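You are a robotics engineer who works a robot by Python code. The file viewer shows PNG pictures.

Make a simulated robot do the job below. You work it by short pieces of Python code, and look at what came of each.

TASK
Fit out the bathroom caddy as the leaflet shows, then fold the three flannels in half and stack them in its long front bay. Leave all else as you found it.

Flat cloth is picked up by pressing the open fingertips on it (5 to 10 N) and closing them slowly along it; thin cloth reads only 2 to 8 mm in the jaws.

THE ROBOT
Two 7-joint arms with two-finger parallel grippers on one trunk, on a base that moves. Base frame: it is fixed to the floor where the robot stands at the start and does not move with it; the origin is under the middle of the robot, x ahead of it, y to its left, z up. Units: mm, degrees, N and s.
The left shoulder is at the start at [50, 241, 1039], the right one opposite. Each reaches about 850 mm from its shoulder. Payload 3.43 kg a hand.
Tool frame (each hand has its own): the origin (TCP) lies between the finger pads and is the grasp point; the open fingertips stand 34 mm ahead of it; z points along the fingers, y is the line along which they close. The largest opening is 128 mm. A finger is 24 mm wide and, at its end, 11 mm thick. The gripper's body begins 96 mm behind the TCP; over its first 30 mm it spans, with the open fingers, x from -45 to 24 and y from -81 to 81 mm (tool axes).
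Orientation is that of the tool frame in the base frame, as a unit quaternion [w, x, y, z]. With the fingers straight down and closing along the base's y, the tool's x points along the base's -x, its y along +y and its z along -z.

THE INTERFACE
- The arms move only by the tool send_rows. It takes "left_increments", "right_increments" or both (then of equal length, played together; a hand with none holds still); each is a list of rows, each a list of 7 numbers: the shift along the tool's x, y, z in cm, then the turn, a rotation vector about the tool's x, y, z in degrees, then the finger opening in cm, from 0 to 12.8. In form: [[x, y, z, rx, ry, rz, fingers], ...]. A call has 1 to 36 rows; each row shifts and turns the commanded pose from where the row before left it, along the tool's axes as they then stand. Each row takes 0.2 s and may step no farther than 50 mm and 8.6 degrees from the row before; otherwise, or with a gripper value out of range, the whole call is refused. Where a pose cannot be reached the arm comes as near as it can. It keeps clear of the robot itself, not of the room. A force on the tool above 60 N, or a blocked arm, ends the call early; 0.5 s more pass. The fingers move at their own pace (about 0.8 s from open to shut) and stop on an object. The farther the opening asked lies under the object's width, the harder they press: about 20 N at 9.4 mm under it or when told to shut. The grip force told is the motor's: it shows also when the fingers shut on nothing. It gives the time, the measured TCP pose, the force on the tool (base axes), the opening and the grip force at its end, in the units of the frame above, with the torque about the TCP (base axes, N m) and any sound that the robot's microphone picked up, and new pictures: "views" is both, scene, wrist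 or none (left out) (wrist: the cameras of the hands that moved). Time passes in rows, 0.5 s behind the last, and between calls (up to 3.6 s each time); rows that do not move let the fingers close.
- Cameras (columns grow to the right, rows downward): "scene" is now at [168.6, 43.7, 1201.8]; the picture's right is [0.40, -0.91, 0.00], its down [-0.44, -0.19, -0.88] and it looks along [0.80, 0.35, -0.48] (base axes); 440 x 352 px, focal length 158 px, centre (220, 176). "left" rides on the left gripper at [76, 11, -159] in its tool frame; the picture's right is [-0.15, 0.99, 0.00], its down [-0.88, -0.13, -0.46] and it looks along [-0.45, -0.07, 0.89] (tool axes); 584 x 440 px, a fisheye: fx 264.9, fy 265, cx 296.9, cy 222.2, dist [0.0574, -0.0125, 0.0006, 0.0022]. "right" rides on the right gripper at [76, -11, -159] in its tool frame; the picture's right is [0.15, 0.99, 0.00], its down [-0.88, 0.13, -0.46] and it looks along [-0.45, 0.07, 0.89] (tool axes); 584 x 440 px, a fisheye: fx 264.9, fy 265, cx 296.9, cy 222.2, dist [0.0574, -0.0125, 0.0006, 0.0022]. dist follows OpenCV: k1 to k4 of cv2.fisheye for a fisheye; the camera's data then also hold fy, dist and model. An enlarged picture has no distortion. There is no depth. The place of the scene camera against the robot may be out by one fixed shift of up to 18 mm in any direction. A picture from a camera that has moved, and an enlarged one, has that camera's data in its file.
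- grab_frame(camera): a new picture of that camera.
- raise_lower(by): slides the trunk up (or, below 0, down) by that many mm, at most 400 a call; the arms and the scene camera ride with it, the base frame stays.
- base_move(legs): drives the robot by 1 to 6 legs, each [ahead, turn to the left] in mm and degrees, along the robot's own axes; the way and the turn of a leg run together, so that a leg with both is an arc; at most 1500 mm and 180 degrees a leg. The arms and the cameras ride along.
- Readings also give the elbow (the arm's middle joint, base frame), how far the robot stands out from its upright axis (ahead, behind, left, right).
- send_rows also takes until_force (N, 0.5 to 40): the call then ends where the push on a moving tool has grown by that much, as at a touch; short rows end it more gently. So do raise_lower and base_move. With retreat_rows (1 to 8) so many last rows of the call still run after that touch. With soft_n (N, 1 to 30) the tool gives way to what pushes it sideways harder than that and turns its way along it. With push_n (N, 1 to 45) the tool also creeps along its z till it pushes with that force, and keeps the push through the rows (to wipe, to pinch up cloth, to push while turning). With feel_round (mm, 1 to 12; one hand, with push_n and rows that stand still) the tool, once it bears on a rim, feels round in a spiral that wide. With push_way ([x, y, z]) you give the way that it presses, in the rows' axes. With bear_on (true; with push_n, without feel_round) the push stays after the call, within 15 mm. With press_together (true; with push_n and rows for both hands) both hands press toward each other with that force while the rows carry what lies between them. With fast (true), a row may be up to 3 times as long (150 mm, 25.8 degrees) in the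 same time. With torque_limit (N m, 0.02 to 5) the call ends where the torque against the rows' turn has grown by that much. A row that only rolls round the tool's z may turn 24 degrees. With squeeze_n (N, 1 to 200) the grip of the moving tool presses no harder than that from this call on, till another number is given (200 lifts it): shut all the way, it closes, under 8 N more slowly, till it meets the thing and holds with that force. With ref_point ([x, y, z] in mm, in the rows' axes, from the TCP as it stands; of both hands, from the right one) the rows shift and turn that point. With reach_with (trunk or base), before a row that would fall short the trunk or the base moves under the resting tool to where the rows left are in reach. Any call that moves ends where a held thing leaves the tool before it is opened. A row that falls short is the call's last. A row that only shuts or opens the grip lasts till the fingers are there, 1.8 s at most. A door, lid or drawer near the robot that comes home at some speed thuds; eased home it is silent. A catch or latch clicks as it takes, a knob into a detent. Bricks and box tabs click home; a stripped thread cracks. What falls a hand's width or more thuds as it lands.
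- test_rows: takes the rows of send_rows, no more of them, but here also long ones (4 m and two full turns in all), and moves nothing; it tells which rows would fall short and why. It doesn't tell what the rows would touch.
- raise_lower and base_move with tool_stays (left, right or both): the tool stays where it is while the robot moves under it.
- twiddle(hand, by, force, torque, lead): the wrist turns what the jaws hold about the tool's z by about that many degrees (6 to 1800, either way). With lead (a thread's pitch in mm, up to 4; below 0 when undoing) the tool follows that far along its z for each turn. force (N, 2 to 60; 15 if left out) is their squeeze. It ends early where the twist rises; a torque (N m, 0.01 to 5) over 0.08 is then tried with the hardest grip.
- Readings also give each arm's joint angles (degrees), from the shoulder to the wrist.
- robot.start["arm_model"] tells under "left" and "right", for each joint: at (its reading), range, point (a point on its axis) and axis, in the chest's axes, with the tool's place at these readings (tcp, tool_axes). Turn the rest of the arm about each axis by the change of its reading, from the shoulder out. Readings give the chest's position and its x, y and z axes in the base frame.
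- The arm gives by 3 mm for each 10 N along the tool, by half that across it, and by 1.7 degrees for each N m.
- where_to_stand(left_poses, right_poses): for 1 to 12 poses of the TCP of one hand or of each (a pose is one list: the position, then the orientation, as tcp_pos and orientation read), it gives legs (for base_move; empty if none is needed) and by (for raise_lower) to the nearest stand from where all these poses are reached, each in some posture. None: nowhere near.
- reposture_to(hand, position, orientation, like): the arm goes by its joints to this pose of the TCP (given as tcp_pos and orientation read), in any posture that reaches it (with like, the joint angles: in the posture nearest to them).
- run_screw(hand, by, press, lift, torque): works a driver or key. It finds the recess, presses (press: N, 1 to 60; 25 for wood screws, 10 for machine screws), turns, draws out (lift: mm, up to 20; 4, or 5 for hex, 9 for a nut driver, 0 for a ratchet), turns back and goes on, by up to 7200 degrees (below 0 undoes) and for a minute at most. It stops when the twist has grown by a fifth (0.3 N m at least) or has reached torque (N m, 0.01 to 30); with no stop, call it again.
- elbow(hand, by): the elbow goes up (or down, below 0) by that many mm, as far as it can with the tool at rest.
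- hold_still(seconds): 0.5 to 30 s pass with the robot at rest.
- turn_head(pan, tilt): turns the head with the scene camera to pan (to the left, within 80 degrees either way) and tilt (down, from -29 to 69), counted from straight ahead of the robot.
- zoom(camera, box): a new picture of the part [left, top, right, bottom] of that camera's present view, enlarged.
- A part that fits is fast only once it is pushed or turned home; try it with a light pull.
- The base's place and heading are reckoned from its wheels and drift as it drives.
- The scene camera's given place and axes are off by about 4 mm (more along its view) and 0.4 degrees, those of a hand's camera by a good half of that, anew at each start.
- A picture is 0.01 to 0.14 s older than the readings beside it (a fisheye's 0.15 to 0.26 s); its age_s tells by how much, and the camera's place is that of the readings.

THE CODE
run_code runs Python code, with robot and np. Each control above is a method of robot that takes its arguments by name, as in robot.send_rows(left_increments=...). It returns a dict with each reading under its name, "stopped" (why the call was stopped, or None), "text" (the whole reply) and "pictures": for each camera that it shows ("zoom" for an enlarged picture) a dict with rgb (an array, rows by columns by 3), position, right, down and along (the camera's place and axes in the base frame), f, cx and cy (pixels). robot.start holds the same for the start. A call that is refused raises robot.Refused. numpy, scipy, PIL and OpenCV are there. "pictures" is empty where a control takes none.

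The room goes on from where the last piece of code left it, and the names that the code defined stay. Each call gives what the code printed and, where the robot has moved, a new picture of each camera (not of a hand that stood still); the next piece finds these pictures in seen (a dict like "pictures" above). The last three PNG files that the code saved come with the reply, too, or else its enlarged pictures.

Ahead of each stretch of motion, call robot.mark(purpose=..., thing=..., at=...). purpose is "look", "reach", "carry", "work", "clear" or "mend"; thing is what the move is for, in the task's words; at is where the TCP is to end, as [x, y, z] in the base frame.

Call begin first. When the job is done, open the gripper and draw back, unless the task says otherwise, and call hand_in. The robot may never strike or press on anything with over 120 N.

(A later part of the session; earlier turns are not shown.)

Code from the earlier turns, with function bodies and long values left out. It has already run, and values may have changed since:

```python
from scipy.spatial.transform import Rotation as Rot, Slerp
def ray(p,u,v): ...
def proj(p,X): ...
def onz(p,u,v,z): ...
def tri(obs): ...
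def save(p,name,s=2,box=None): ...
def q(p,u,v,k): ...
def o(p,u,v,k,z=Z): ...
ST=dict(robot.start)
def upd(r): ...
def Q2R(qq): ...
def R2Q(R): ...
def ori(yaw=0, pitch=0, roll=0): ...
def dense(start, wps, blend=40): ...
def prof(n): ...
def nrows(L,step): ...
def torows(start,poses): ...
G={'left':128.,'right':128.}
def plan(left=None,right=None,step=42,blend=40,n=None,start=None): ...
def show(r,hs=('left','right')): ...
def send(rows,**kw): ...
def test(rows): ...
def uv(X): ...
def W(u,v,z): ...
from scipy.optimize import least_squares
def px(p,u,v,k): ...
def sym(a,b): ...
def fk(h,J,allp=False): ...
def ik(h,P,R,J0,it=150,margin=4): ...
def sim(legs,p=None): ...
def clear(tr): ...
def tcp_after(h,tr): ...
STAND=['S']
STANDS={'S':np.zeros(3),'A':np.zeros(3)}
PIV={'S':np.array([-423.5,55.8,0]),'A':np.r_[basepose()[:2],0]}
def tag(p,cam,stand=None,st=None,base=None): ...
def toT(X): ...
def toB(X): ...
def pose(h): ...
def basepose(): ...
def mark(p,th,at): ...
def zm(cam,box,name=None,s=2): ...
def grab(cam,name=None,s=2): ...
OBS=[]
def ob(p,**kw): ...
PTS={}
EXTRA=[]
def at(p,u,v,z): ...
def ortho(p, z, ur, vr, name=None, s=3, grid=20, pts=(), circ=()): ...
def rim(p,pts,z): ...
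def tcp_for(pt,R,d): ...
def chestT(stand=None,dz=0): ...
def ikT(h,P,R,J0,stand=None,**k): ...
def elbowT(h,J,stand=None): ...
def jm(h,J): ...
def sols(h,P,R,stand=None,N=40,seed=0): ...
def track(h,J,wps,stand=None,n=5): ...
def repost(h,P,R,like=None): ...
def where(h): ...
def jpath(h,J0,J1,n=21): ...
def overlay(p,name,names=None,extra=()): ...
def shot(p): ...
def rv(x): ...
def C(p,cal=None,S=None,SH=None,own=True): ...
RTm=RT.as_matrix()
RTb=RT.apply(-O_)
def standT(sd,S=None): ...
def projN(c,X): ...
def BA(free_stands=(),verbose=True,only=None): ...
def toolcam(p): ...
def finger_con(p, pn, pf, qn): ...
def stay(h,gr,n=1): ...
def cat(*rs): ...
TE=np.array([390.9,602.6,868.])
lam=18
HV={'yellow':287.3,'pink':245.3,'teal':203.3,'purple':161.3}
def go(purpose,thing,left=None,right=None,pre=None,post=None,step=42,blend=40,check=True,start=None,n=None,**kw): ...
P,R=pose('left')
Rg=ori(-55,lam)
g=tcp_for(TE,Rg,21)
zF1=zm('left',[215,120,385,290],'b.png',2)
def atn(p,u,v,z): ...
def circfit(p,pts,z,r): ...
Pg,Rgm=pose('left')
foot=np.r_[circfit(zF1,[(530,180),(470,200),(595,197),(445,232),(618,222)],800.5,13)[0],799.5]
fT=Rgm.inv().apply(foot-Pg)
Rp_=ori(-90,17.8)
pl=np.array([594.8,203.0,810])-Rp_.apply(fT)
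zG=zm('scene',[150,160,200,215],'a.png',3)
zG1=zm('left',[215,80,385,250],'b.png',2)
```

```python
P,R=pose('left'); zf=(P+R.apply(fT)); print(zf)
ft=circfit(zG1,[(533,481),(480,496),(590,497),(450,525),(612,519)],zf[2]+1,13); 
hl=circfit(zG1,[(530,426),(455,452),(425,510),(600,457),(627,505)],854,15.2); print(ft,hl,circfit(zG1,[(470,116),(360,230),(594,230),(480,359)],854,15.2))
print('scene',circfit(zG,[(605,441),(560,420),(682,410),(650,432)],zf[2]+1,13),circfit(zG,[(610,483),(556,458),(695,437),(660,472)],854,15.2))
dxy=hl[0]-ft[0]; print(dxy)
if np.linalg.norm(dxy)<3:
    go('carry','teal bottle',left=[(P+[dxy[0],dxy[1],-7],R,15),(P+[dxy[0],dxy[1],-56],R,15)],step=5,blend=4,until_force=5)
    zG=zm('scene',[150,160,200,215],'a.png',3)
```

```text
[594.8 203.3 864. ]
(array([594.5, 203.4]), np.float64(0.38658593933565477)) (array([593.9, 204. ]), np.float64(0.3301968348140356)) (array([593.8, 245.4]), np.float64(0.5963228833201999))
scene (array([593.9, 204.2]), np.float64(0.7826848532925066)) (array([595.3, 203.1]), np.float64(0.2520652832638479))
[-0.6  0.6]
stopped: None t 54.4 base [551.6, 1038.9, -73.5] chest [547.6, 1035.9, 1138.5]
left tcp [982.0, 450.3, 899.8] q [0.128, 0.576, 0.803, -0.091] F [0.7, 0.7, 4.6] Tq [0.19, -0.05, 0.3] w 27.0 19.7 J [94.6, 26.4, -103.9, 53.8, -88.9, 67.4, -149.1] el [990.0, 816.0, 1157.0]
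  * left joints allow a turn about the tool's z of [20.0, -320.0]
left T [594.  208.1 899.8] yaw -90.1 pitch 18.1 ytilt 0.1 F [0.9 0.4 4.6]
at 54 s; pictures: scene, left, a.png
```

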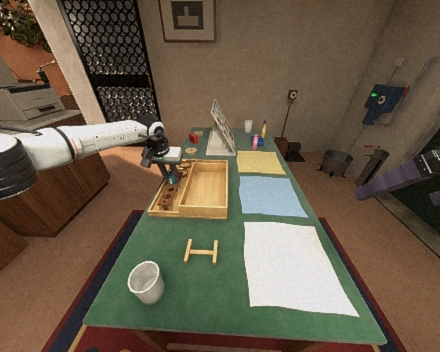

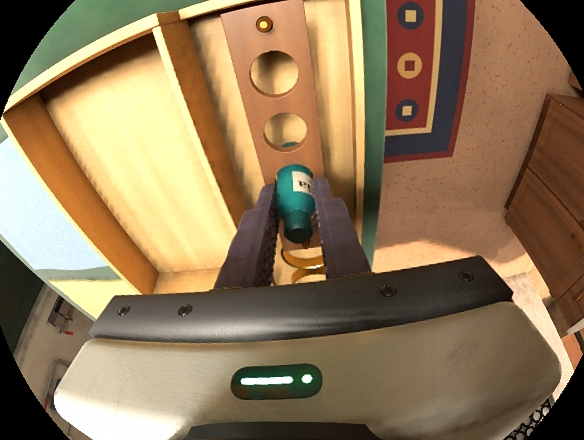

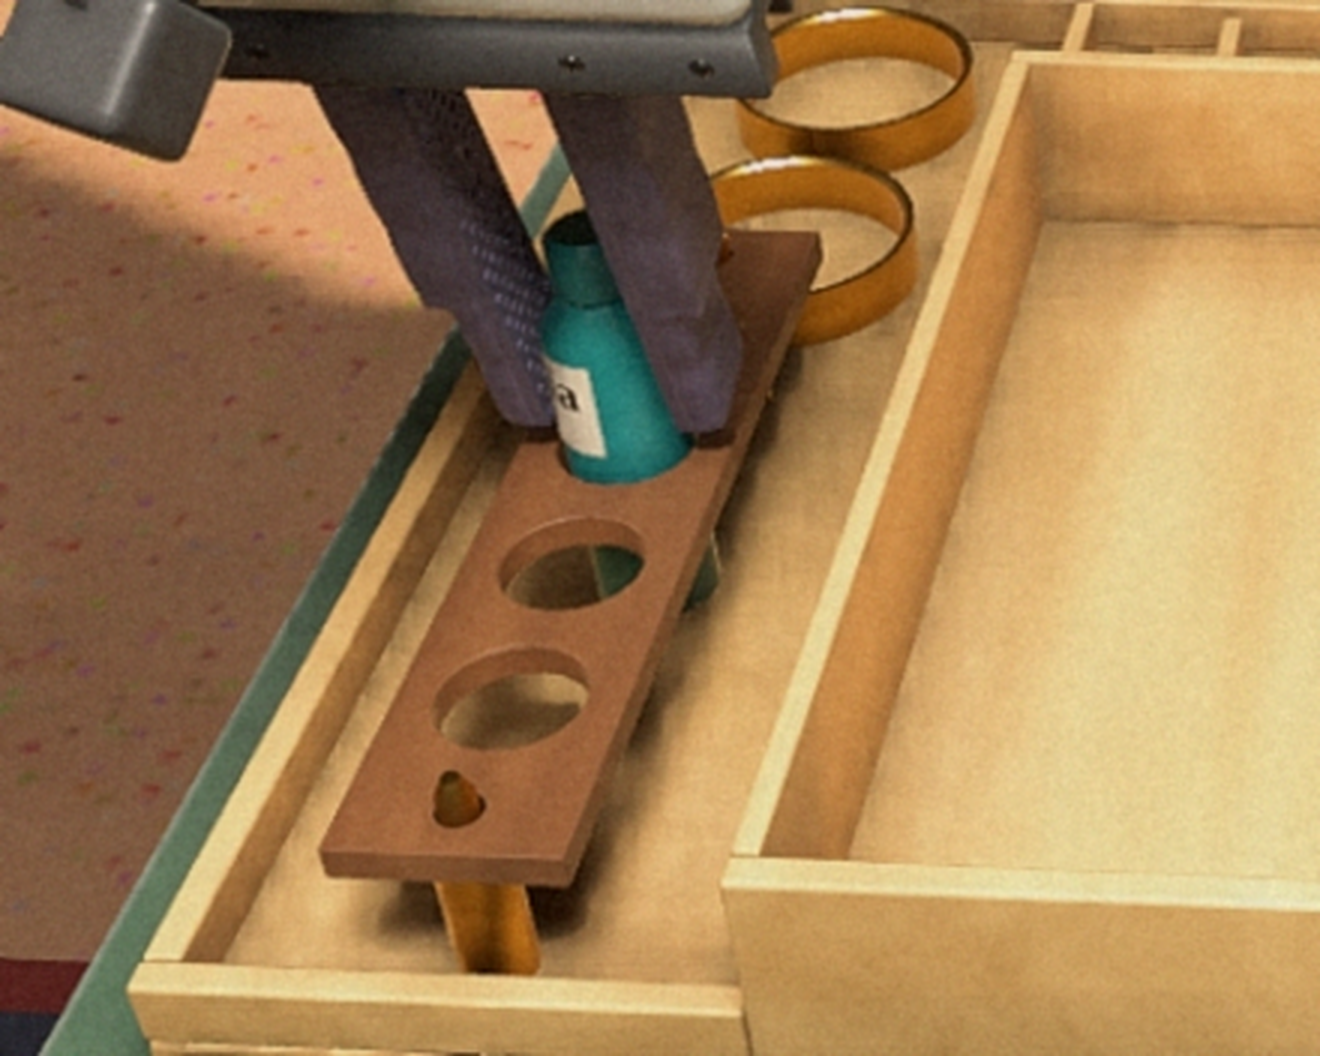

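```python
def robT(x,y,z,b=None):
    b=basepose() if b is None else b; a=np.radians(b[2]); return np.array([b[0]+x*np.cos(a)-y*np.sin(a),b[1]+x*np.sin(a)+y*np.cos(a),z])
P,R=pose('left'); G['left']=48
go('clear','teal bottle',left=[(P+[0,20,75],R,50),(robT(400,300,1060),ori(basepose()[2],22),60)],pre=stay('left',48,2),step=42)
zH=zm('scene',[140,152,236,226],'a.png',3); zH2=zm('scene',[225,112,285,160],'b.png',3); zH3=zm('scene',[175,115,235,163],'c.png',3)
```

```text
stopped: None t 58.1 base [551.6, 1038.8, -73.5] chest [548.0, 1035.3, 1138.9]
left tcp [952.8, 739.8, 1057.1] q [0.153, 0.585, 0.789, -0.112] F [0.2, -2.2, -1.8] Tq [0.37, -0.3, 0.2] w 59.8 0.0 J [122.9, 74.5, -95.6, 128.6, -84.8, 92.2, -125.5] el [1099.0, 1056.0, 1193.0]
  * left joints allow a turn about the tool's z of [40.0, -290.0]
left T [ 659.7  491.6 1057.1] yaw -91.9 pitch 21.9 ytilt 0.1 F [-0.5 -2.1 -1.8]
at 58 s; pictures: scene, left, a.png, b.png, c.png
```

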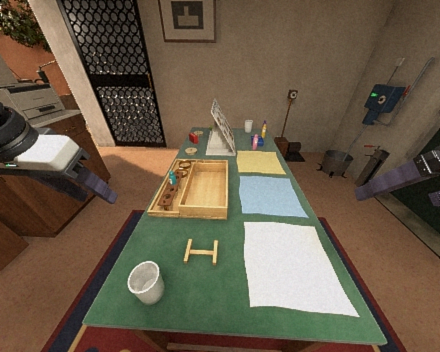

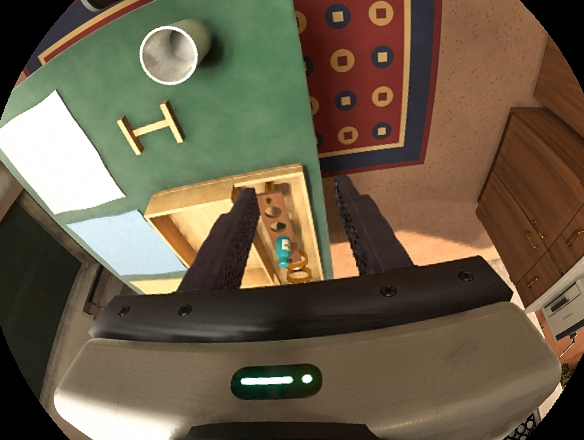

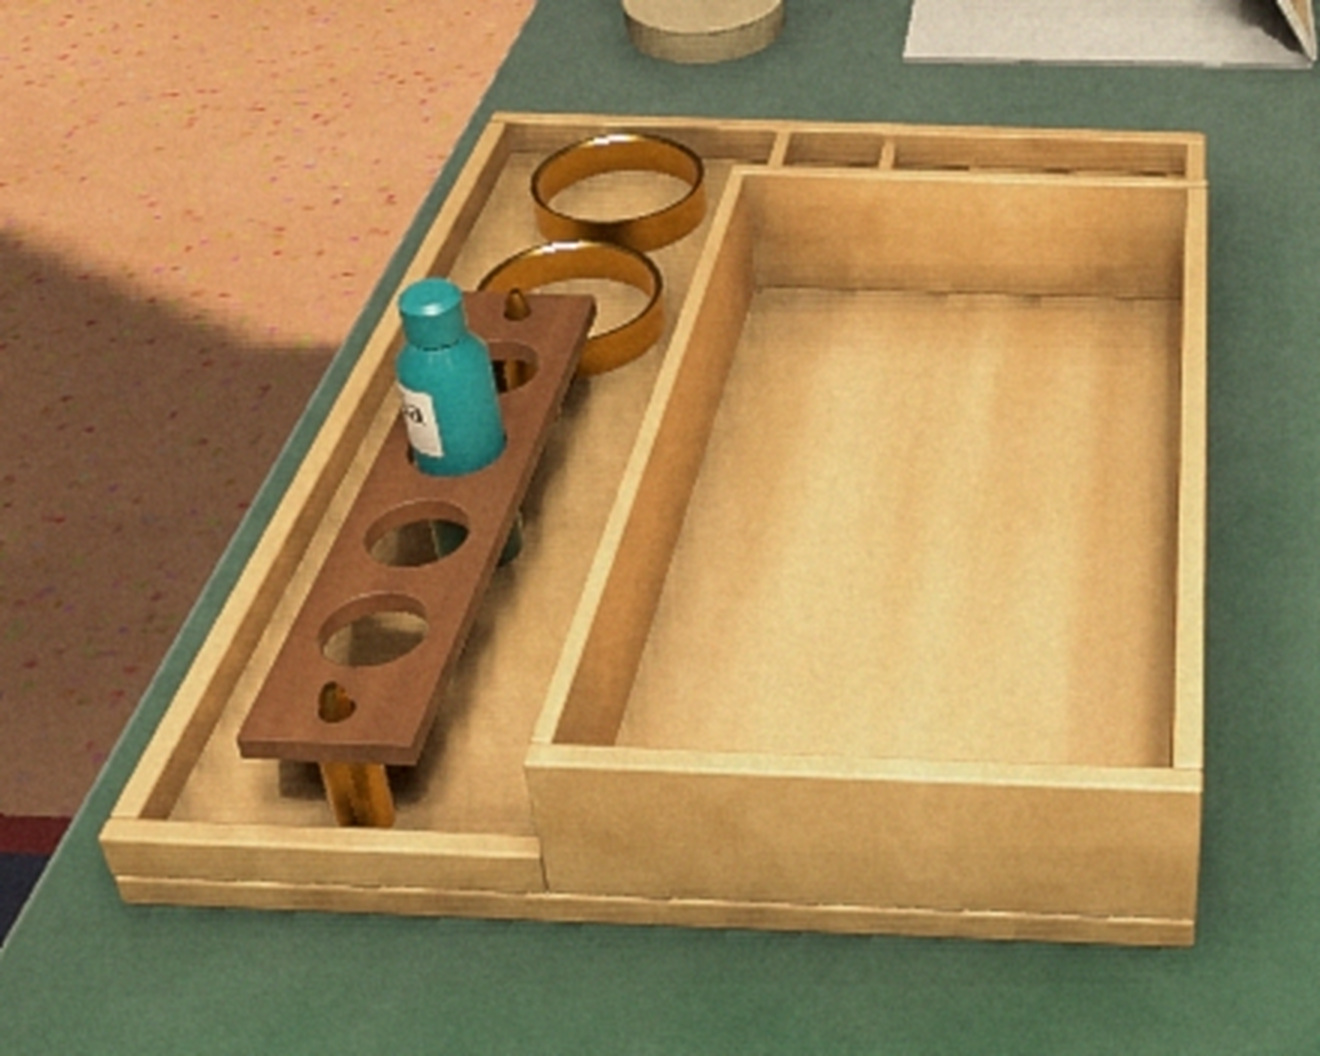

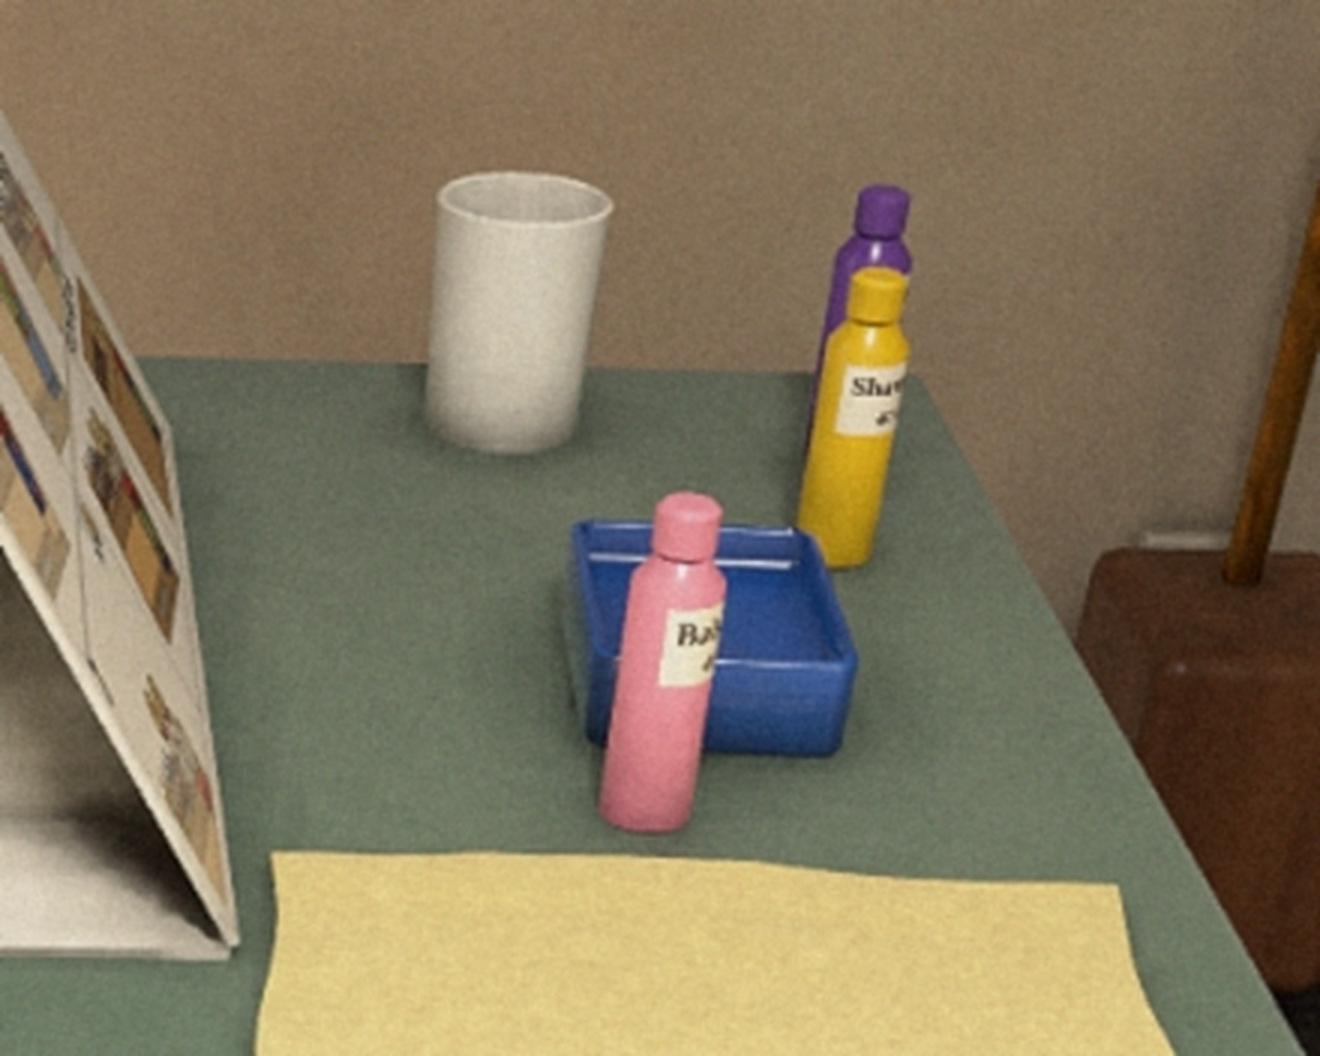

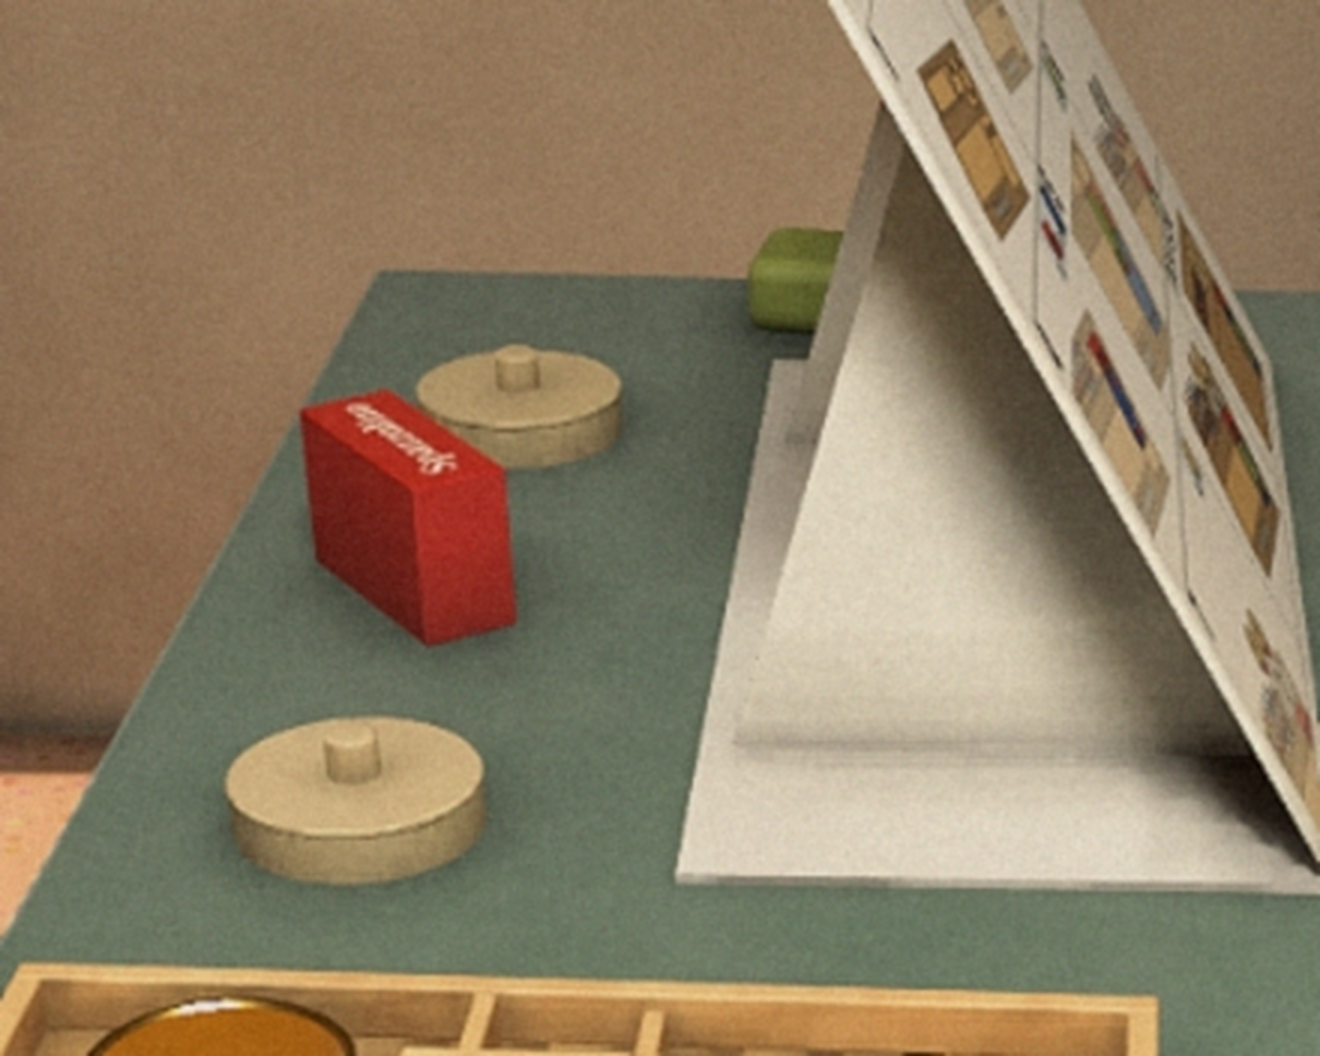

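```python
ob(zH2,pink=(688,503),yellow=(880,276),purple=(884,192)); ob(zH,cMRt=(735,167),cFRh=(1208,181),tealR=(430,293))
BOT={k:at(zH2,u,v,901) for k,(u,v) in dict(pink=(688,503),yellow=(880,276),purple=(884,192)).items()}; print(BOT)
print(at(zH,735,167,861),at(zH,1208,181,861),at(zH,430,293,912))
for stand in [(-210,184,30,1139),(-215,150,35,1139),(-200,120,25,1139)]:
  for lam in (30,35):
    sh=robT(50,-241,1139,stand); J=np.array(ST['right_joint angles']); print(stand,lam,sh)
    cur=(robT(410,-320,1100,stand),ori(stand[2],30)); W_=[cur]
    for k in('pink','yellow','purple'):
        b=BOT[k]; yw=np.degrees(np.arctan2(b[1]-sh[1],b[0]-sh[0])); Rg=ori(yw+10,lam); g=tcp_for([b[0],b[1],893],Rg,24)
        Rp_=ori(0,lam); pl=tcp_for([594.5,HV[k],904],Rp_,24)
        W_+=[(g+[0,0,70],Rg),(g,Rg),(g+[0,0,120],Rg),(pl+[0,0,110],Rp_),(pl,Rp_),(pl+[-40,0,60],Rp_)]
    em,w,Js=track('right',J,W_,stand,n=4); print(round(em,1),round(w),[Js[i] for i in(1,4,7,10,13,16)])
```

```text
{'pink': array([ 177.5, -267.2,  901. ]), 'yellow': array([  81.3, -484.5,  901. ]), 'purple': array([  61.8, -582.8,  901. ])}
[536.2  39.8 861. ] [359.1  38.9 861. ] [594.2 202.1 912. ]
(-210, 184, 30, 1139) 30 [ -46.2    0.3 1139. ]
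57.5 4 [array([  80.4,  143. ,  -92.8,  140. , -117.1,   74.1, -106. ]), array([  86.5,   29.7,  -84.2,   51.7, -119.1,   73.2, -124.8]), array([ 146.1,  143. ,  -73. ,   94.5, -155. ,  111. , -168. ]), array([  87.4,   20.6,  -85.2,   40.7, -118.3,   71.9, -126.3]), array([ 137.3,  143. ,  -68.3,   82.6, -152.4,  100. , -168. ]), array([  95.8,   44. , -102.7,   65.2, -107.5,   65.9, -122.9])]
(-210, 184, 30, 1139) 35 [ -46.2    0.3 1139. ]
66.7 4 [array([  54.5,  143. ,  -88.8,  140. , -120.8,   52.3,  -92.6]), array([  86.7,   32.7,  -87.9,   59.4, -123.1,   70.6, -117.6]), array([ 150.1,  143. ,  -73.6,   97.3, -160. ,  111. , -168. ]), array([  87.5,   24.3,  -89.2,   50.1, -122. ,   69.7, -118.2]), array([ 141.2,  143. ,  -68.5,   85. , -157.1,   99.2, -168. ]), array([ 100.1,   45.4, -111.7,   71.8, -110.7,   60.5, -114.5])]
(-215, 150, 35, 1139) 30 [ -35.8  -18.7 1139. ]
89.1 4 [array([  69.4,  143. ,  -88.4,  140. , -111. ,   71.1,  -99.7]), array([  82.7,   32.1,  -75.3,   52.1, -126. ,   77. , -124.4]), array([ 146.6,  143. ,  -67.9,   91.5, -160. ,  111. , -168. ]), array([  84.2,   22.8,  -75.7,   40.3, -126.5,   75.2, -126.2]), array([ 139.6,  143. ,  -61.7,   83.6, -160. ,  107.3, -168. ]), array([  88.9,   47.9,  -90. ,   66.6, -115.5,   71.8, -122. ])]
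(-215, 150, 35, 1139) 35 [ -35.8  -18.7 1139. ]
96.4 4 [array([  75.2,  143. ,  -93.6,  140. , -118.7,   73.2,  -99. ]), array([  82.1,   35. ,  -78.5,   59.6, -129.6,   74.9, -117.9]), array([ 147.2,  143. ,  -67.3,   93.2, -160. ,  111. , -168. ]), array([  83.3,   26.5,  -79.2,   49.6, -129.8,   73.7, -118.8]), array([ 140. ,  143. ,  -61.4,   84.2, -160. ,  105.9, -168. ]), array([  91.3,   50.2,  -96.4,   73. , -119.1,   68. , -114.7])]
(-200, 120, 25, 1139) 30 [ -52.8  -77.3 1139. ]
268.0 4 [array([ 100. ,  141.3,  -94.2,  140. , -107. ,   82.1, -127.7]), array([  88.4,   -4.1,  -76.1,    6. , -122.4,   65.9, -141.1]), array([ 166. ,   92. , -143. ,    6. , -122.6,  105.9, -168. ]), array([  90.2,   -8.5, -140.9,    6. ,  -57.5,   61.6, -138.8]), array([ 166. ,   93.8, -113.9,    6. , -160. ,   95.4, -168. ]), array([  90. ,   24.8,  -92.3,   50. , -112.7,   69.7, -125. ])]
(-200, 120, 25, 1139) 35 [ -52.8  -77.3 1139. ]
147.8 4 [array([  78.9,  143. ,  -89.9,  140. , -105.4,   61.1, -124.6]), array([  83.4,    8.7,  -75. ,   35. , -132.9,   70.7, -125.7]), array([   9. ,  143. ,  -95.4,  130.5, -160. ,   23.5,  -27.9]), array([ -62. ,  143. ,   46.1,   90.3, -113.6,   33.3,  -88.8]), array([ -56.6,   18.9,   95.6,  112.2, -135. ,   86.5, -148.1]), array([ -62. ,  143. ,   41.5,   83.2, -101.4,   38.4, -102.5])]
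at 58 s; pictures: none, as the robot has not moved
```

```python
def emu(W_,stand):
    # waypoints as they would lie, seen from another stand, moved to the present one
    b=basepose(); Rz=Rot.from_euler('z',b[2]-stand[2],degrees=True); dz=ST['chest position'][2]-stand[3]
    return [(Rz.apply(np.array(w[0],float)-[stand[0],stand[1],0])+[b[0],b[1],dz],Rz*w[1],w[2] if len(w)>2 else 60) for w in W_]
def testw(h,W_,stand=None):
    W_=emu(W_,stand) if stand is not None else [(np.array(w[0],float),w[1],w[2] if len(w)>2 else 60) for w in W_]
    t=robot.test_rows(**{h+'_increments':torows((*pose(h),60),W_)}); return t['text']
for stand in [(-175,250,10,1139),(-175,230,15,1139)]:
  for lam in (35,40):
    sh=robT(50,-241,1139,stand); print(stand,lam,sh)
    for k in('pink','yellow','purple'):
        b=BOT[k]; yw=np.degrees(np.arctan2(b[1]-sh[1],b[0]-sh[0])); Rg=ori(yw+5,lam); g=tcp_for([b[0],b[1],893],Rg,24)
        Rp_=ori(5,lam); pl=tcp_for([594.5,HV[k],904],Rp_,24); mid=([300,-120,1000],ori(-20,lam))
        W_=[(g+[0,0,70],Rg),(g,Rg),(g+[0,0,110],Rg),mid,(pl+[0,0,70],Rp_),(pl,Rp_),(pl+[-40,0,60],Rp_),mid,(g+[0,0,70],Rg)]
        print(k,round(yw),testw('right',W_,stand))
```

```text
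(-175, 250, 10, 1139) 35 [ -83.9   21.3 1139. ]
pink -48 every row is in reach
yellow -72 every row is in reach
purple -76 every row is in reach
(-175, 250, 10, 1139) 40 [ -83.9   21.3 1139. ]
pink -48 right hand would fall short: row 1, 2, 3, 9 (row 1: joint 4 at its end (1 is at the shoulder); short by 143.0 mm and 25.0 degrees; the last pose is in reach with the trunk moved by -50.0 mm; with reach_with the robot looks for a place from which the rows are in reach)
yellow -72 every row is in reach
purple -76 every row is in reach
(-175, 230, 15, 1139) 35 [ -64.3   10.2 1139. ]
pink -49 right hand would fall short: row 1, 2, 3, 9 (row 1: joint 4 at its end (1 is at the shoulder); short by 176.0 mm and 31.0 degrees; the last pose is in reach with the trunk moved by -50.0 mm; with reach_with the robot looks for a place from which the rows are in reach)
yellow -74 every row is in reach
purple -78 every row is in reach
(-175, 230, 15, 1139) 40 [ -64.3   10.2 1139. ]
pink -49 right hand would fall short: row 1, 2, 3, 4, 9 (row 1: joint 4 at its end (1 is at the shoulder); short by 203.0 mm and 36.0 degrees; the last pose is in reach with the trunk moved by -100.0 mm; with reach_with the robot looks for a place from which the rows are in reach)
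yellow -74 right hand would fall short: row 2, 3 (row 2: joint 2, 5, 7 at its end (1 is at the shoulder); short by 55.0 mm and 0.0 degrees; another posture of the arm reaches the last pose; with reach_with the robot looks for a place from which the rows are in reach)
purple -78 every row is in reach
at 58 s; pictures: scene
```

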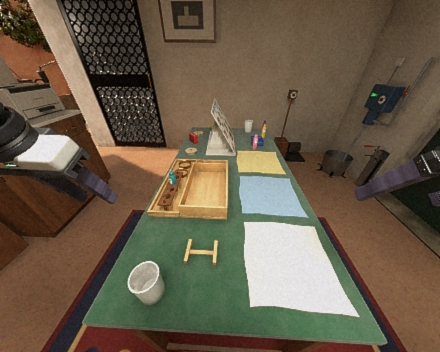

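```python
def clear(tr):
    du=np.maximum(np.maximum(20-tr[:,0],tr[:,0]-680),0); dv=np.maximum(abs(tr[:,1])-654,0); return np.hypot(du,dv)
def tcp_after(h,tr):
    b=basepose(); p=pose(h)[0]; a=np.radians(tr[-1,2]-b[2]); d=p[:2]-b[:2]
    return np.array([tr[-1,0]+d[0]*np.cos(a)-d[1]*np.sin(a),tr[-1,1]+d[0]*np.sin(a)+d[1]*np.cos(a),p[2]])
def newstand(nm):
    A,b=standT(STAND[0]); x,y,h=ST['robot x, y, heading']; nom=RTm@np.array([x,y,0])+RTb; cur=toT([x,y,0])
    PIV[nm]=nom; STANDS[nm]=np.r_[(cur-nom)[:2],STANDS[STAND[0]][2]]; STAND[0]=nm
def drive(legs,purpose,thing,h,nm,**kw):
    tr=sim(legs); mark(purpose,thing,tcp_after(h,tr)); r=upd(robot.base_move(legs=[[float(a),float(b)] for a,b in legs],**kw)); show(r,[]); newstand(nm); print(basepose()); return r
legs=[[-180,-87.7],[545,0],[534,90],[350,0],[175,100],[85,0]]
tr=sim(legs); print(tr[49::50],[round(clear(tr[i:i+50]).min()) for i in range(0,300,50)])
```

```text
[[ 494.  1016.9 -180. ]
 [ -51.  1017.1 -180. ]
 [-391.1  677.2  -90. ]
 [-391.2  327.2  -90. ]
 [-273.6  228.4   10. ]
 [-189.9  243.1   10. ]] [254, 363, 372, 411, 294, 210]
at 58 s; pictures: none, as the robot has not moved
```

```python
legs=[[-180,-87.7],[540,0],[534,90],[345,0],[175,100],[85,0]]
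mark('reach','pink bottle',tcp_after('right',sim(legs)))
r=upd(robot.turn_head(pan=-32,tilt=38))
r=drive(legs,'reach','pink bottle','right','B'); print(r['text'][-120:])
```

```text
stopped: None t 77.2 base [269.2, 202.6, 26.9] chest [268.3, 205.7, 1138.8]
  * cut short leg 3, 5
[-160.6  203.6    8.1]
8923, 0.4515, -0.0003], [-0.4515, 0.8923, 0.0], [0.0003, 0.0002, 1.0]]
head pan, tilt: [-32.1, 38.0]
cut short: leg 3, 5
at 77 s; pictures: scene, right, left
```

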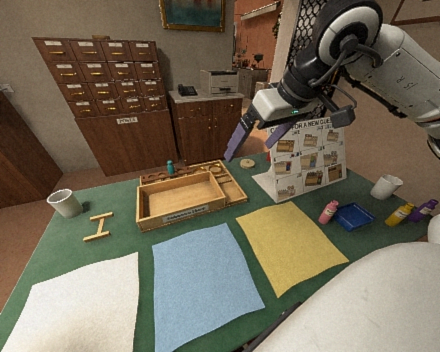

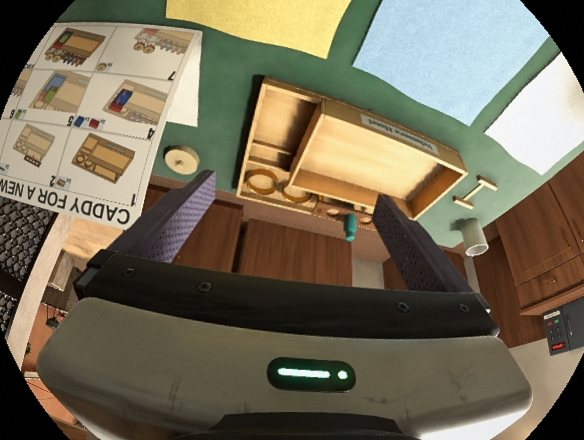

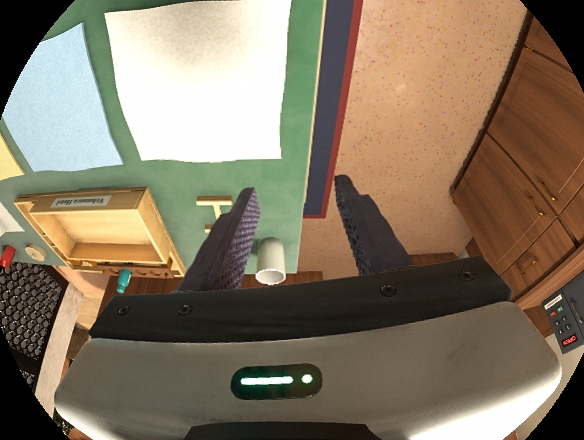

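```python
zI=zm('scene',[130,148,255,240],'a.png',3); zIr=zm('right',[232,68,402,238],'b.png',2); zIl=zm('left',[10,175,190,300],'c.png',2)
```

```text
at 77 s; pictures: a.png, b.png, c.png
```

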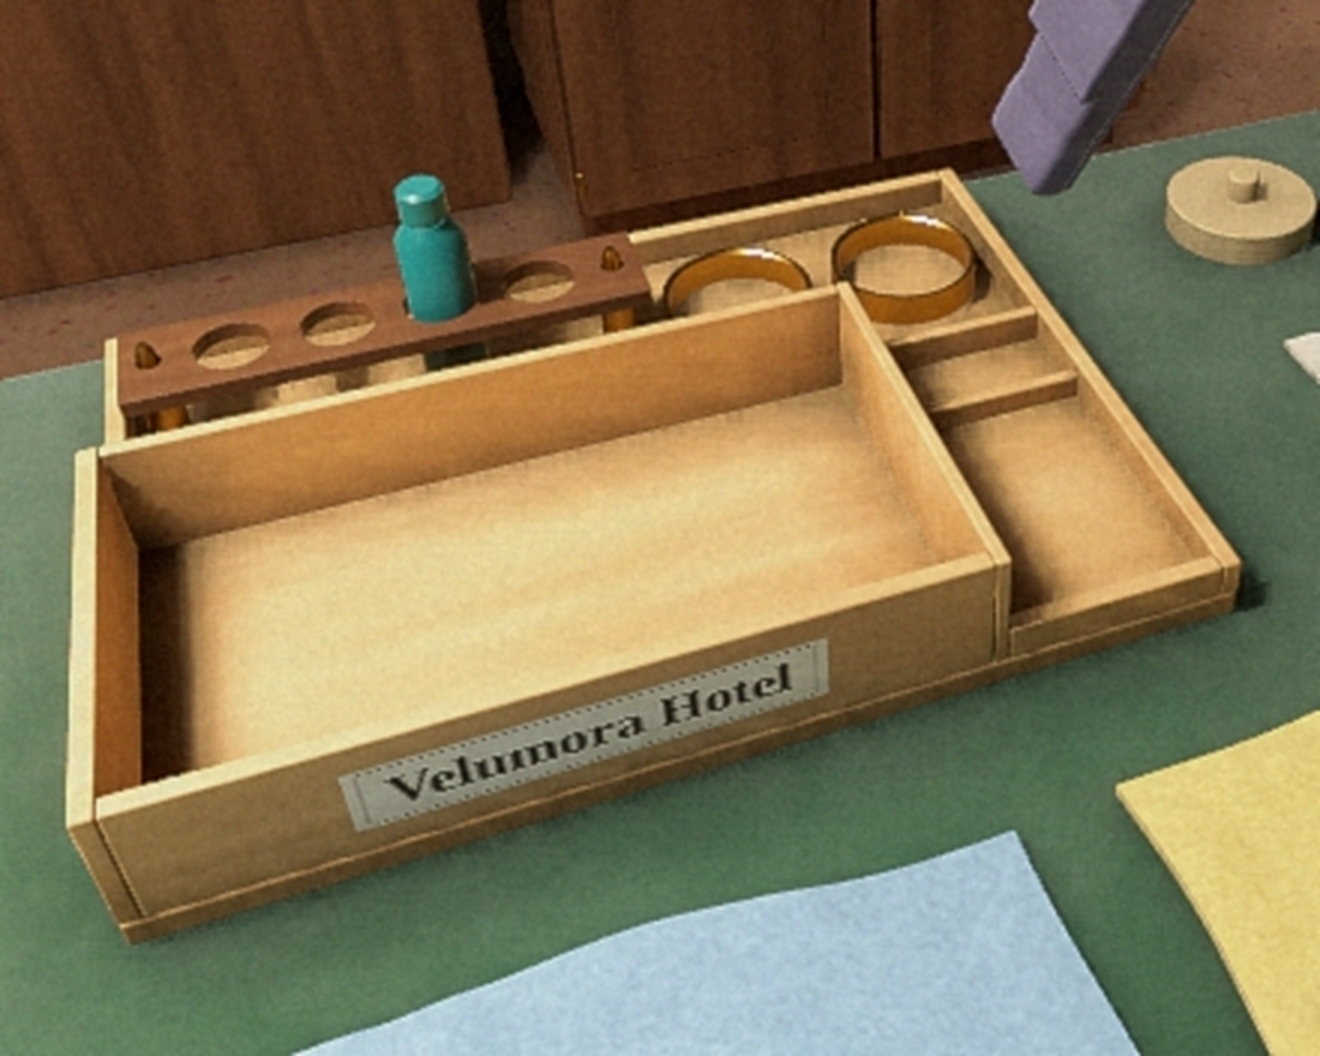

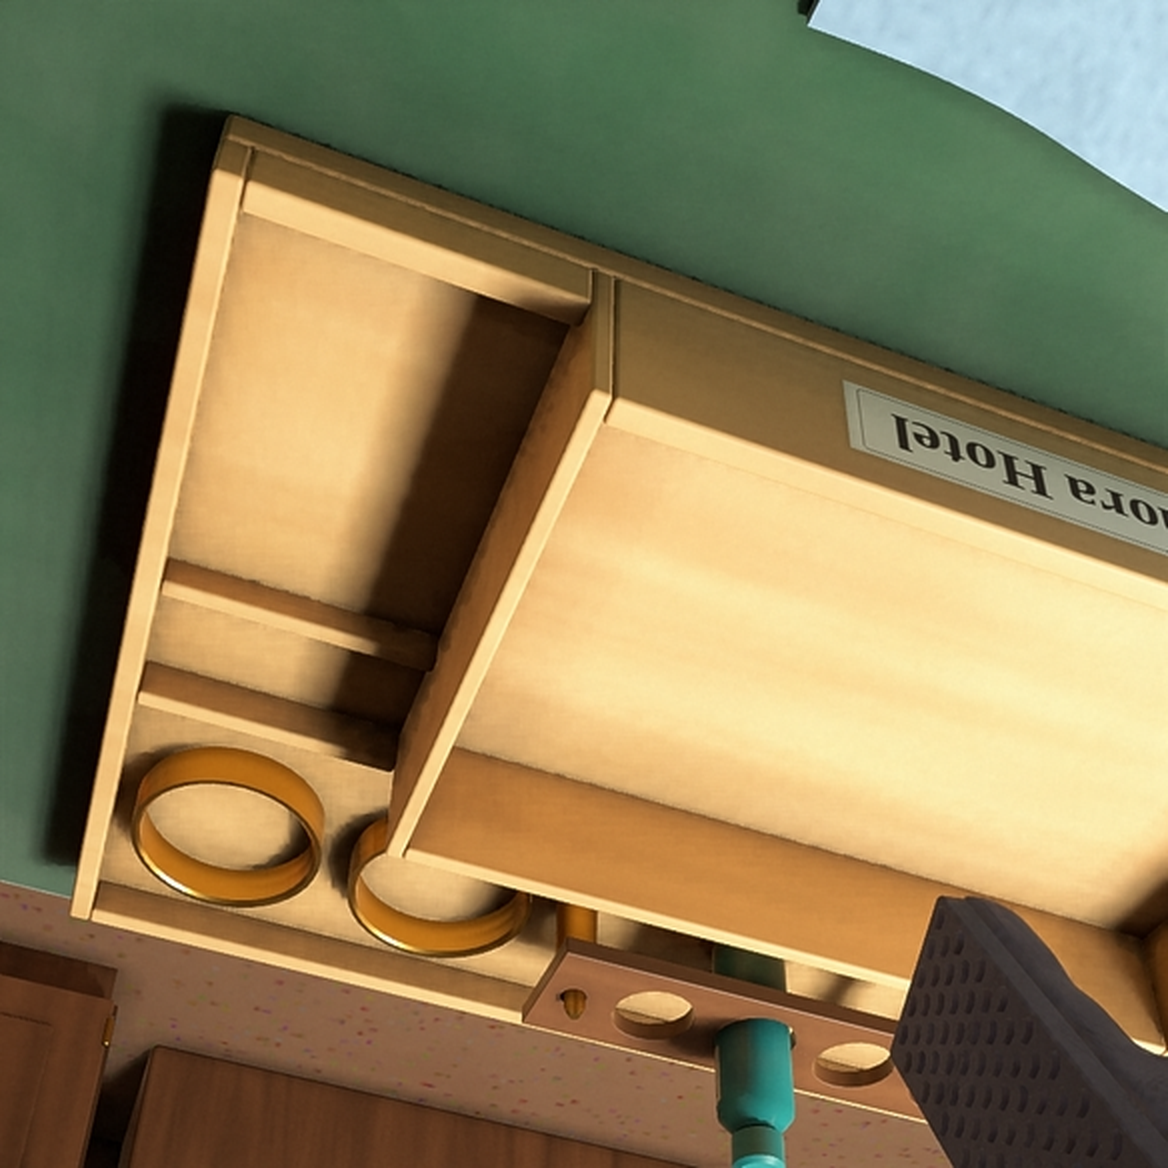

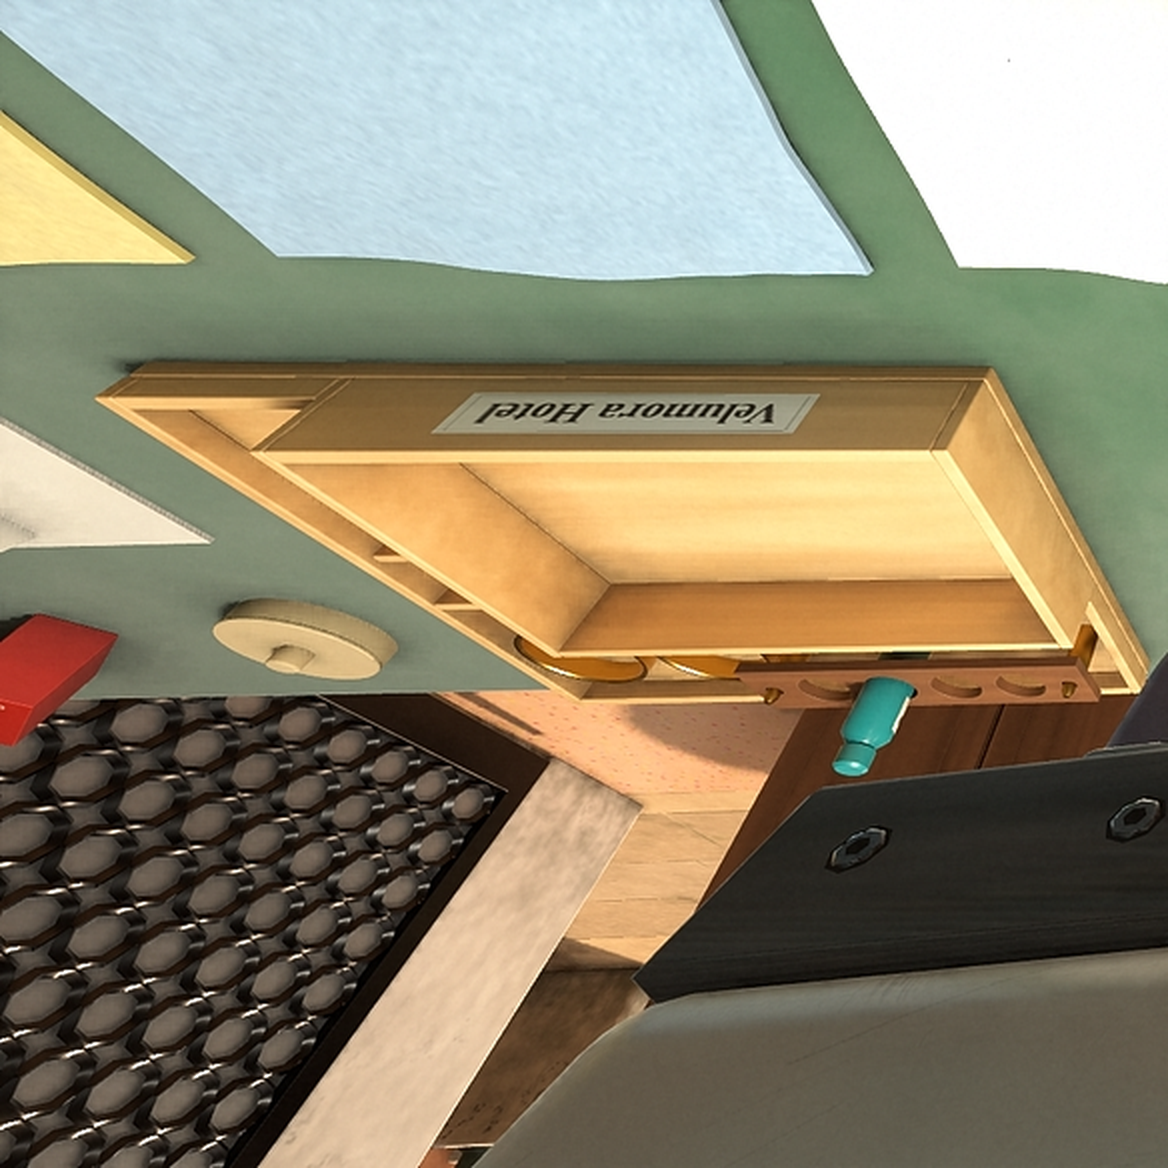

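```python
ob(zI,cFLb=(128,945),cFLt=(67,826),cMLt=(77,450),cRLt=(105,340),cRRt=(949,168),cFRt=(1241,562),cFRb=(1234,609),cMRt=(848,282),cFRh=(1010,559),p1=(142,344),p2=(611,248),tealR=(419,186),lbR1=(828,638),lbR2=(829,693),lbL1=(338,777),lbL2=(357,831))
ob(zIr,cFRb=(230,115),cFRt=(213,168),cRRt=(70,917),cMRt=(386,854),cFRh=(595,389),p2=(575,1017),lbR1=(850,447),lbR2=(843,380))
ob(zIl,cFLb=(988,366),cFLt=(946,449),cFRb=(145,361),cFRt=(96,400),cFRh=(251,453),p1=(1066,698),p2=(767,702),tealR=(850,767),lbR1=(431,432),lbR2=(474,392),lbL1=(794,434),lbL2=(820,394),cRRt=(581,702))
EXTRA.append(lambda P,c:np.r_[(P['cFRb'][2]-P['cFLb'][2])/.3,(P['cFRh'][2]-P['cFLt'][2])/.3,(P['cMRt'][2]-P['cFLt'][2])/.3])
BA(['B'],verbose=False); BA(['B']); print(basepose())
zJ=zm('scene',[310,165,440,245],'a.png',3)
```

```text
cal {'scene': array([ 6.17,  1.82, -2.36,  0.19,  0.29, -0.52, -0.85,  3.61, -5.42]), 'left': array([-2.26,  0.71,  1.57,  0.23,  0.06, -0.21]), 'right': array([-1.17, -1.85, -0.86, -0.07, -0.01,  0.12])} stands {'B': array([-61.22,  63.24,   0.03])}
shots [('lA', array([-0.75,  0.32,  0.16,  0.13,  0.26, -0.01]))]
rms 0.71 bad [('p1', 'left', array([-0.2, -3.8])), ('cRRt', 'left', array([-1.8,  2. ]))]
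cal {'scene': array([ 6.17,  1.82, -2.38,  0.19,  0.29, -0.52, -0.84,  3.62, -5.42]), 'left': array([-2.26,  0.71,  1.57,  0.23,  0.06, -0.21]), 'right': array([-1.17, -1.85, -0.85, -0.07, -0.01,  0.12])} stands {'B': array([-61.22,  63.22,   0.03])}
shots [('lA', array([-0.75,  0.32,  0.16,  0.13,  0.26, -0.01]))]
rms 0.71 bad [('p1', 'left', array([-0.2, -3.7])), ('cRRt', 'left', array([-1.8,  2. ]))]
cFLb [358.8 342.5 799.8]; cFLt [358.5 342.5 861.5]; cFRb [358.6 -56.8 800. ]; cFRh [359.3  39.9 861.6]; cFRt [359.9 -56.9 825.6]; cMLt [535.9 342.9 861.5]; cMRt [536.2  39.8 861.5]; cRLb [658.  343.  799.4]; cRLt [658.2 343.3 825.6]; cRRt [659.3 -55.4 825.4]; h1 [339.5 475.8 822.3]; h2 [529.8 475.1 822.5]; k1 [388.1 510.2 814.3]; k2 [398.1 510.  813.5]; k3 [397.6 510.3 799.3]; k4 [472.2 510.2 814.4]; k5 [481.5 510.  814. ]; lbL1 [359.2 268.3 849.5]; lbL2 [358.4 268.  822. ]; lbR1 [358.4 107.7 849.8]; lbR2 [358.  108.  822.2]; p1 [594.5 319.6 862.8]; p2 [595.1 129.1 863. ]; r1 [328.  499.5 822.4]; r2 [327.8 451.9 822.3]; r3 [541.4 498.6 822.5]; r4 [541.  451.4 822.5]; s1 [594.7 319.8 846.3]; s2 [595.2 129.1 846.4]; teal [390.8 602.7 900.9]; tealR [594.6 201.6 911.2]
[-170.8  236.9   10.5]
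at 77 s; pictures: a.png
```

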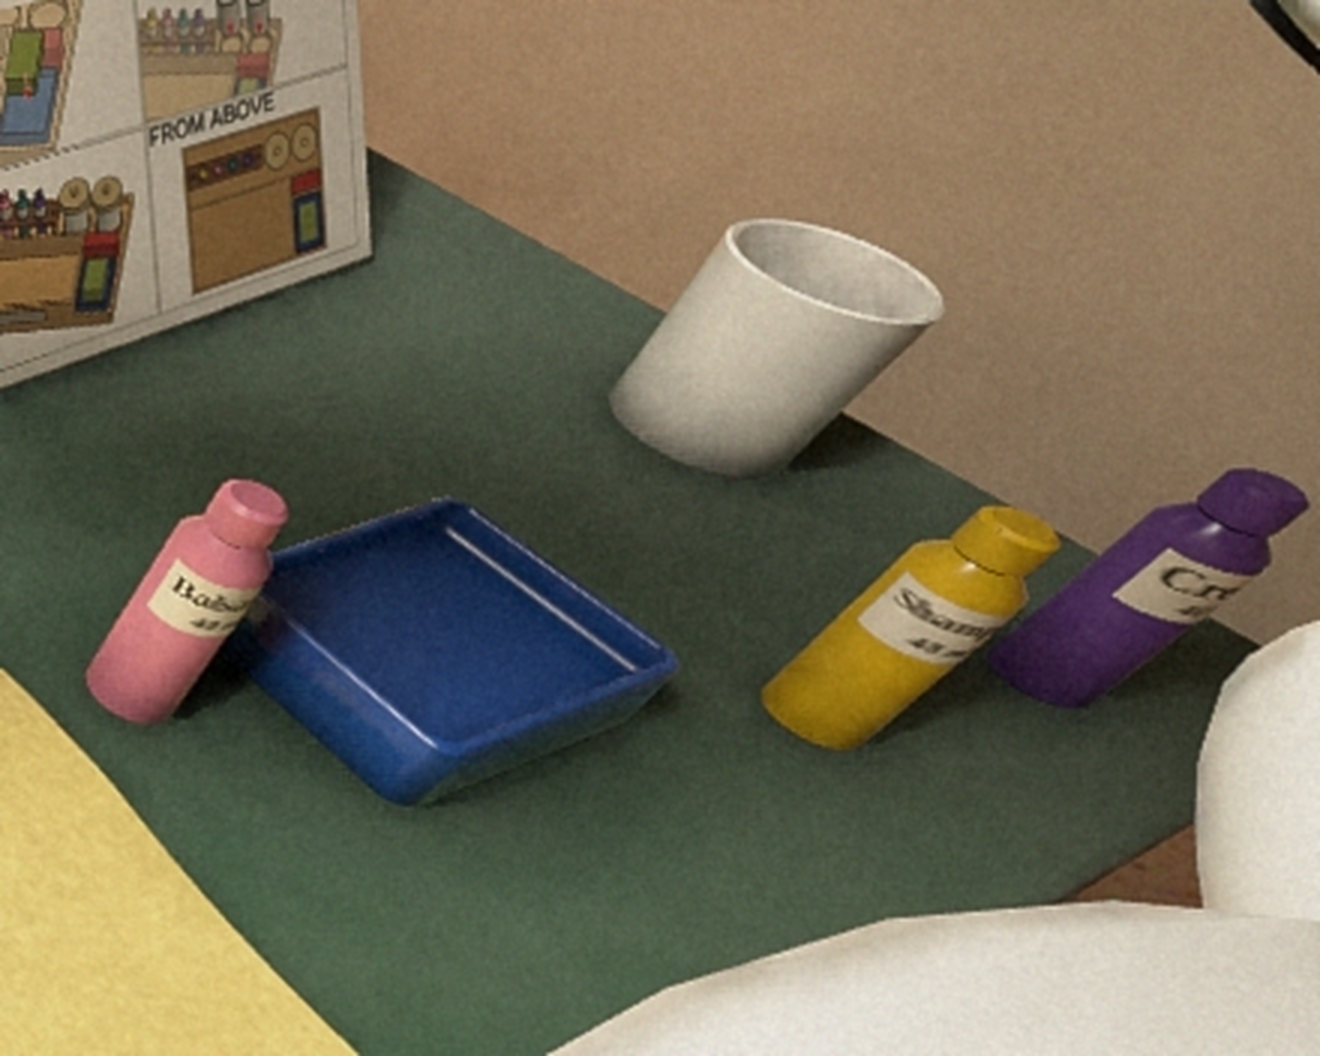

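```python
OBS[:]=[o_ for o_ in OBS if not(o_[0] is zIl and o_[1] in('p1',))]
ob(zJ,pink=(254,500),yellow=(1019,528),purple=(1267,490))
EXTRA.append(lambda P,c:[(P[k][2]-P['teal'][2])/.5 for k in('pink','yellow','purple')])
BA(['B'],only=['pink','yellow','purple','teal','tealR','s1','s2'])
# cap and shoulder heights from the scene picture of the teal bottle
c=C(zH)
def zat(p,u,v,xy):
    o_,d=ray(C(p),(u+.5)/p['k']-.5,(v+.5)/p['k']-.5); s=((np.array(xy)-o_[:2])@d[:2])/(d[:2]@d[:2]); X=o_+s*d; return X[2],np.linalg.norm(X[:2]-xy)
for nm,(u,v) in dict(top=(688,503),capL=(654,548),capR=(718,552),shL=(630,578),shR=(726,582),footL=(600,808),footR=(690,815)).items(): print(nm,zat(zH2,u,v,PTS['pink'][:2]))
zK=zm('right',[150,150,260,290],'a.png',2); zK2=zm('right',[340,170,480,300],'b.png',2)
```

```text
cal {'scene': array([ 5.52,  1.71, -2.22,  0.18,  0.31, -0.53, -0.97,  3.14, -5.3 ]), 'left': array([-2.17,  0.74,  1.65,  0.24,  0.02, -0.19]), 'right': array([-1.16, -1.75, -0.73, -0.07, -0.01,  0.12])} stands {'B': array([-61.19,  62.59,   0.11])}
shots [('lA', array([-0.76,  0.28,  0.09,  0.14,  0.27, -0.  ])), ('lB', array([ 0.09,  0.03,  0.1 ,  0.12, -0.15, -0.15]))]
rms 0.66 bad []
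pink [ 176.7 -267.9  900.7]; purple [  60.8 -583.9  900.6]; s1 [594.5 319.9 846.5]; s2 [595.  129.3 846.6]; teal [390.8 602.7 900.7]; tealR [594.4 202.  911.6]; yellow [  80.5 -486.   900.7]
top (np.float64(900.8957985339014), np.float64(0.3801121130868924))
capL (np.float64(886.1497083351012), np.float64(8.293944033644854))
capR (np.float64(886.8868448555454), np.float64(10.435194274400907))
shL (np.float64(876.1479409078656), np.float64(14.047313033905624))
shR (np.float64(877.9133443902215), np.float64(14.119398008319811))
footL (np.float64(800.3353958228709), np.float64(13.234337989871491))
footR (np.float64(801.4255092662894), np.float64(14.445555883988067))
at 77 s; pictures: a.png, b.png
```

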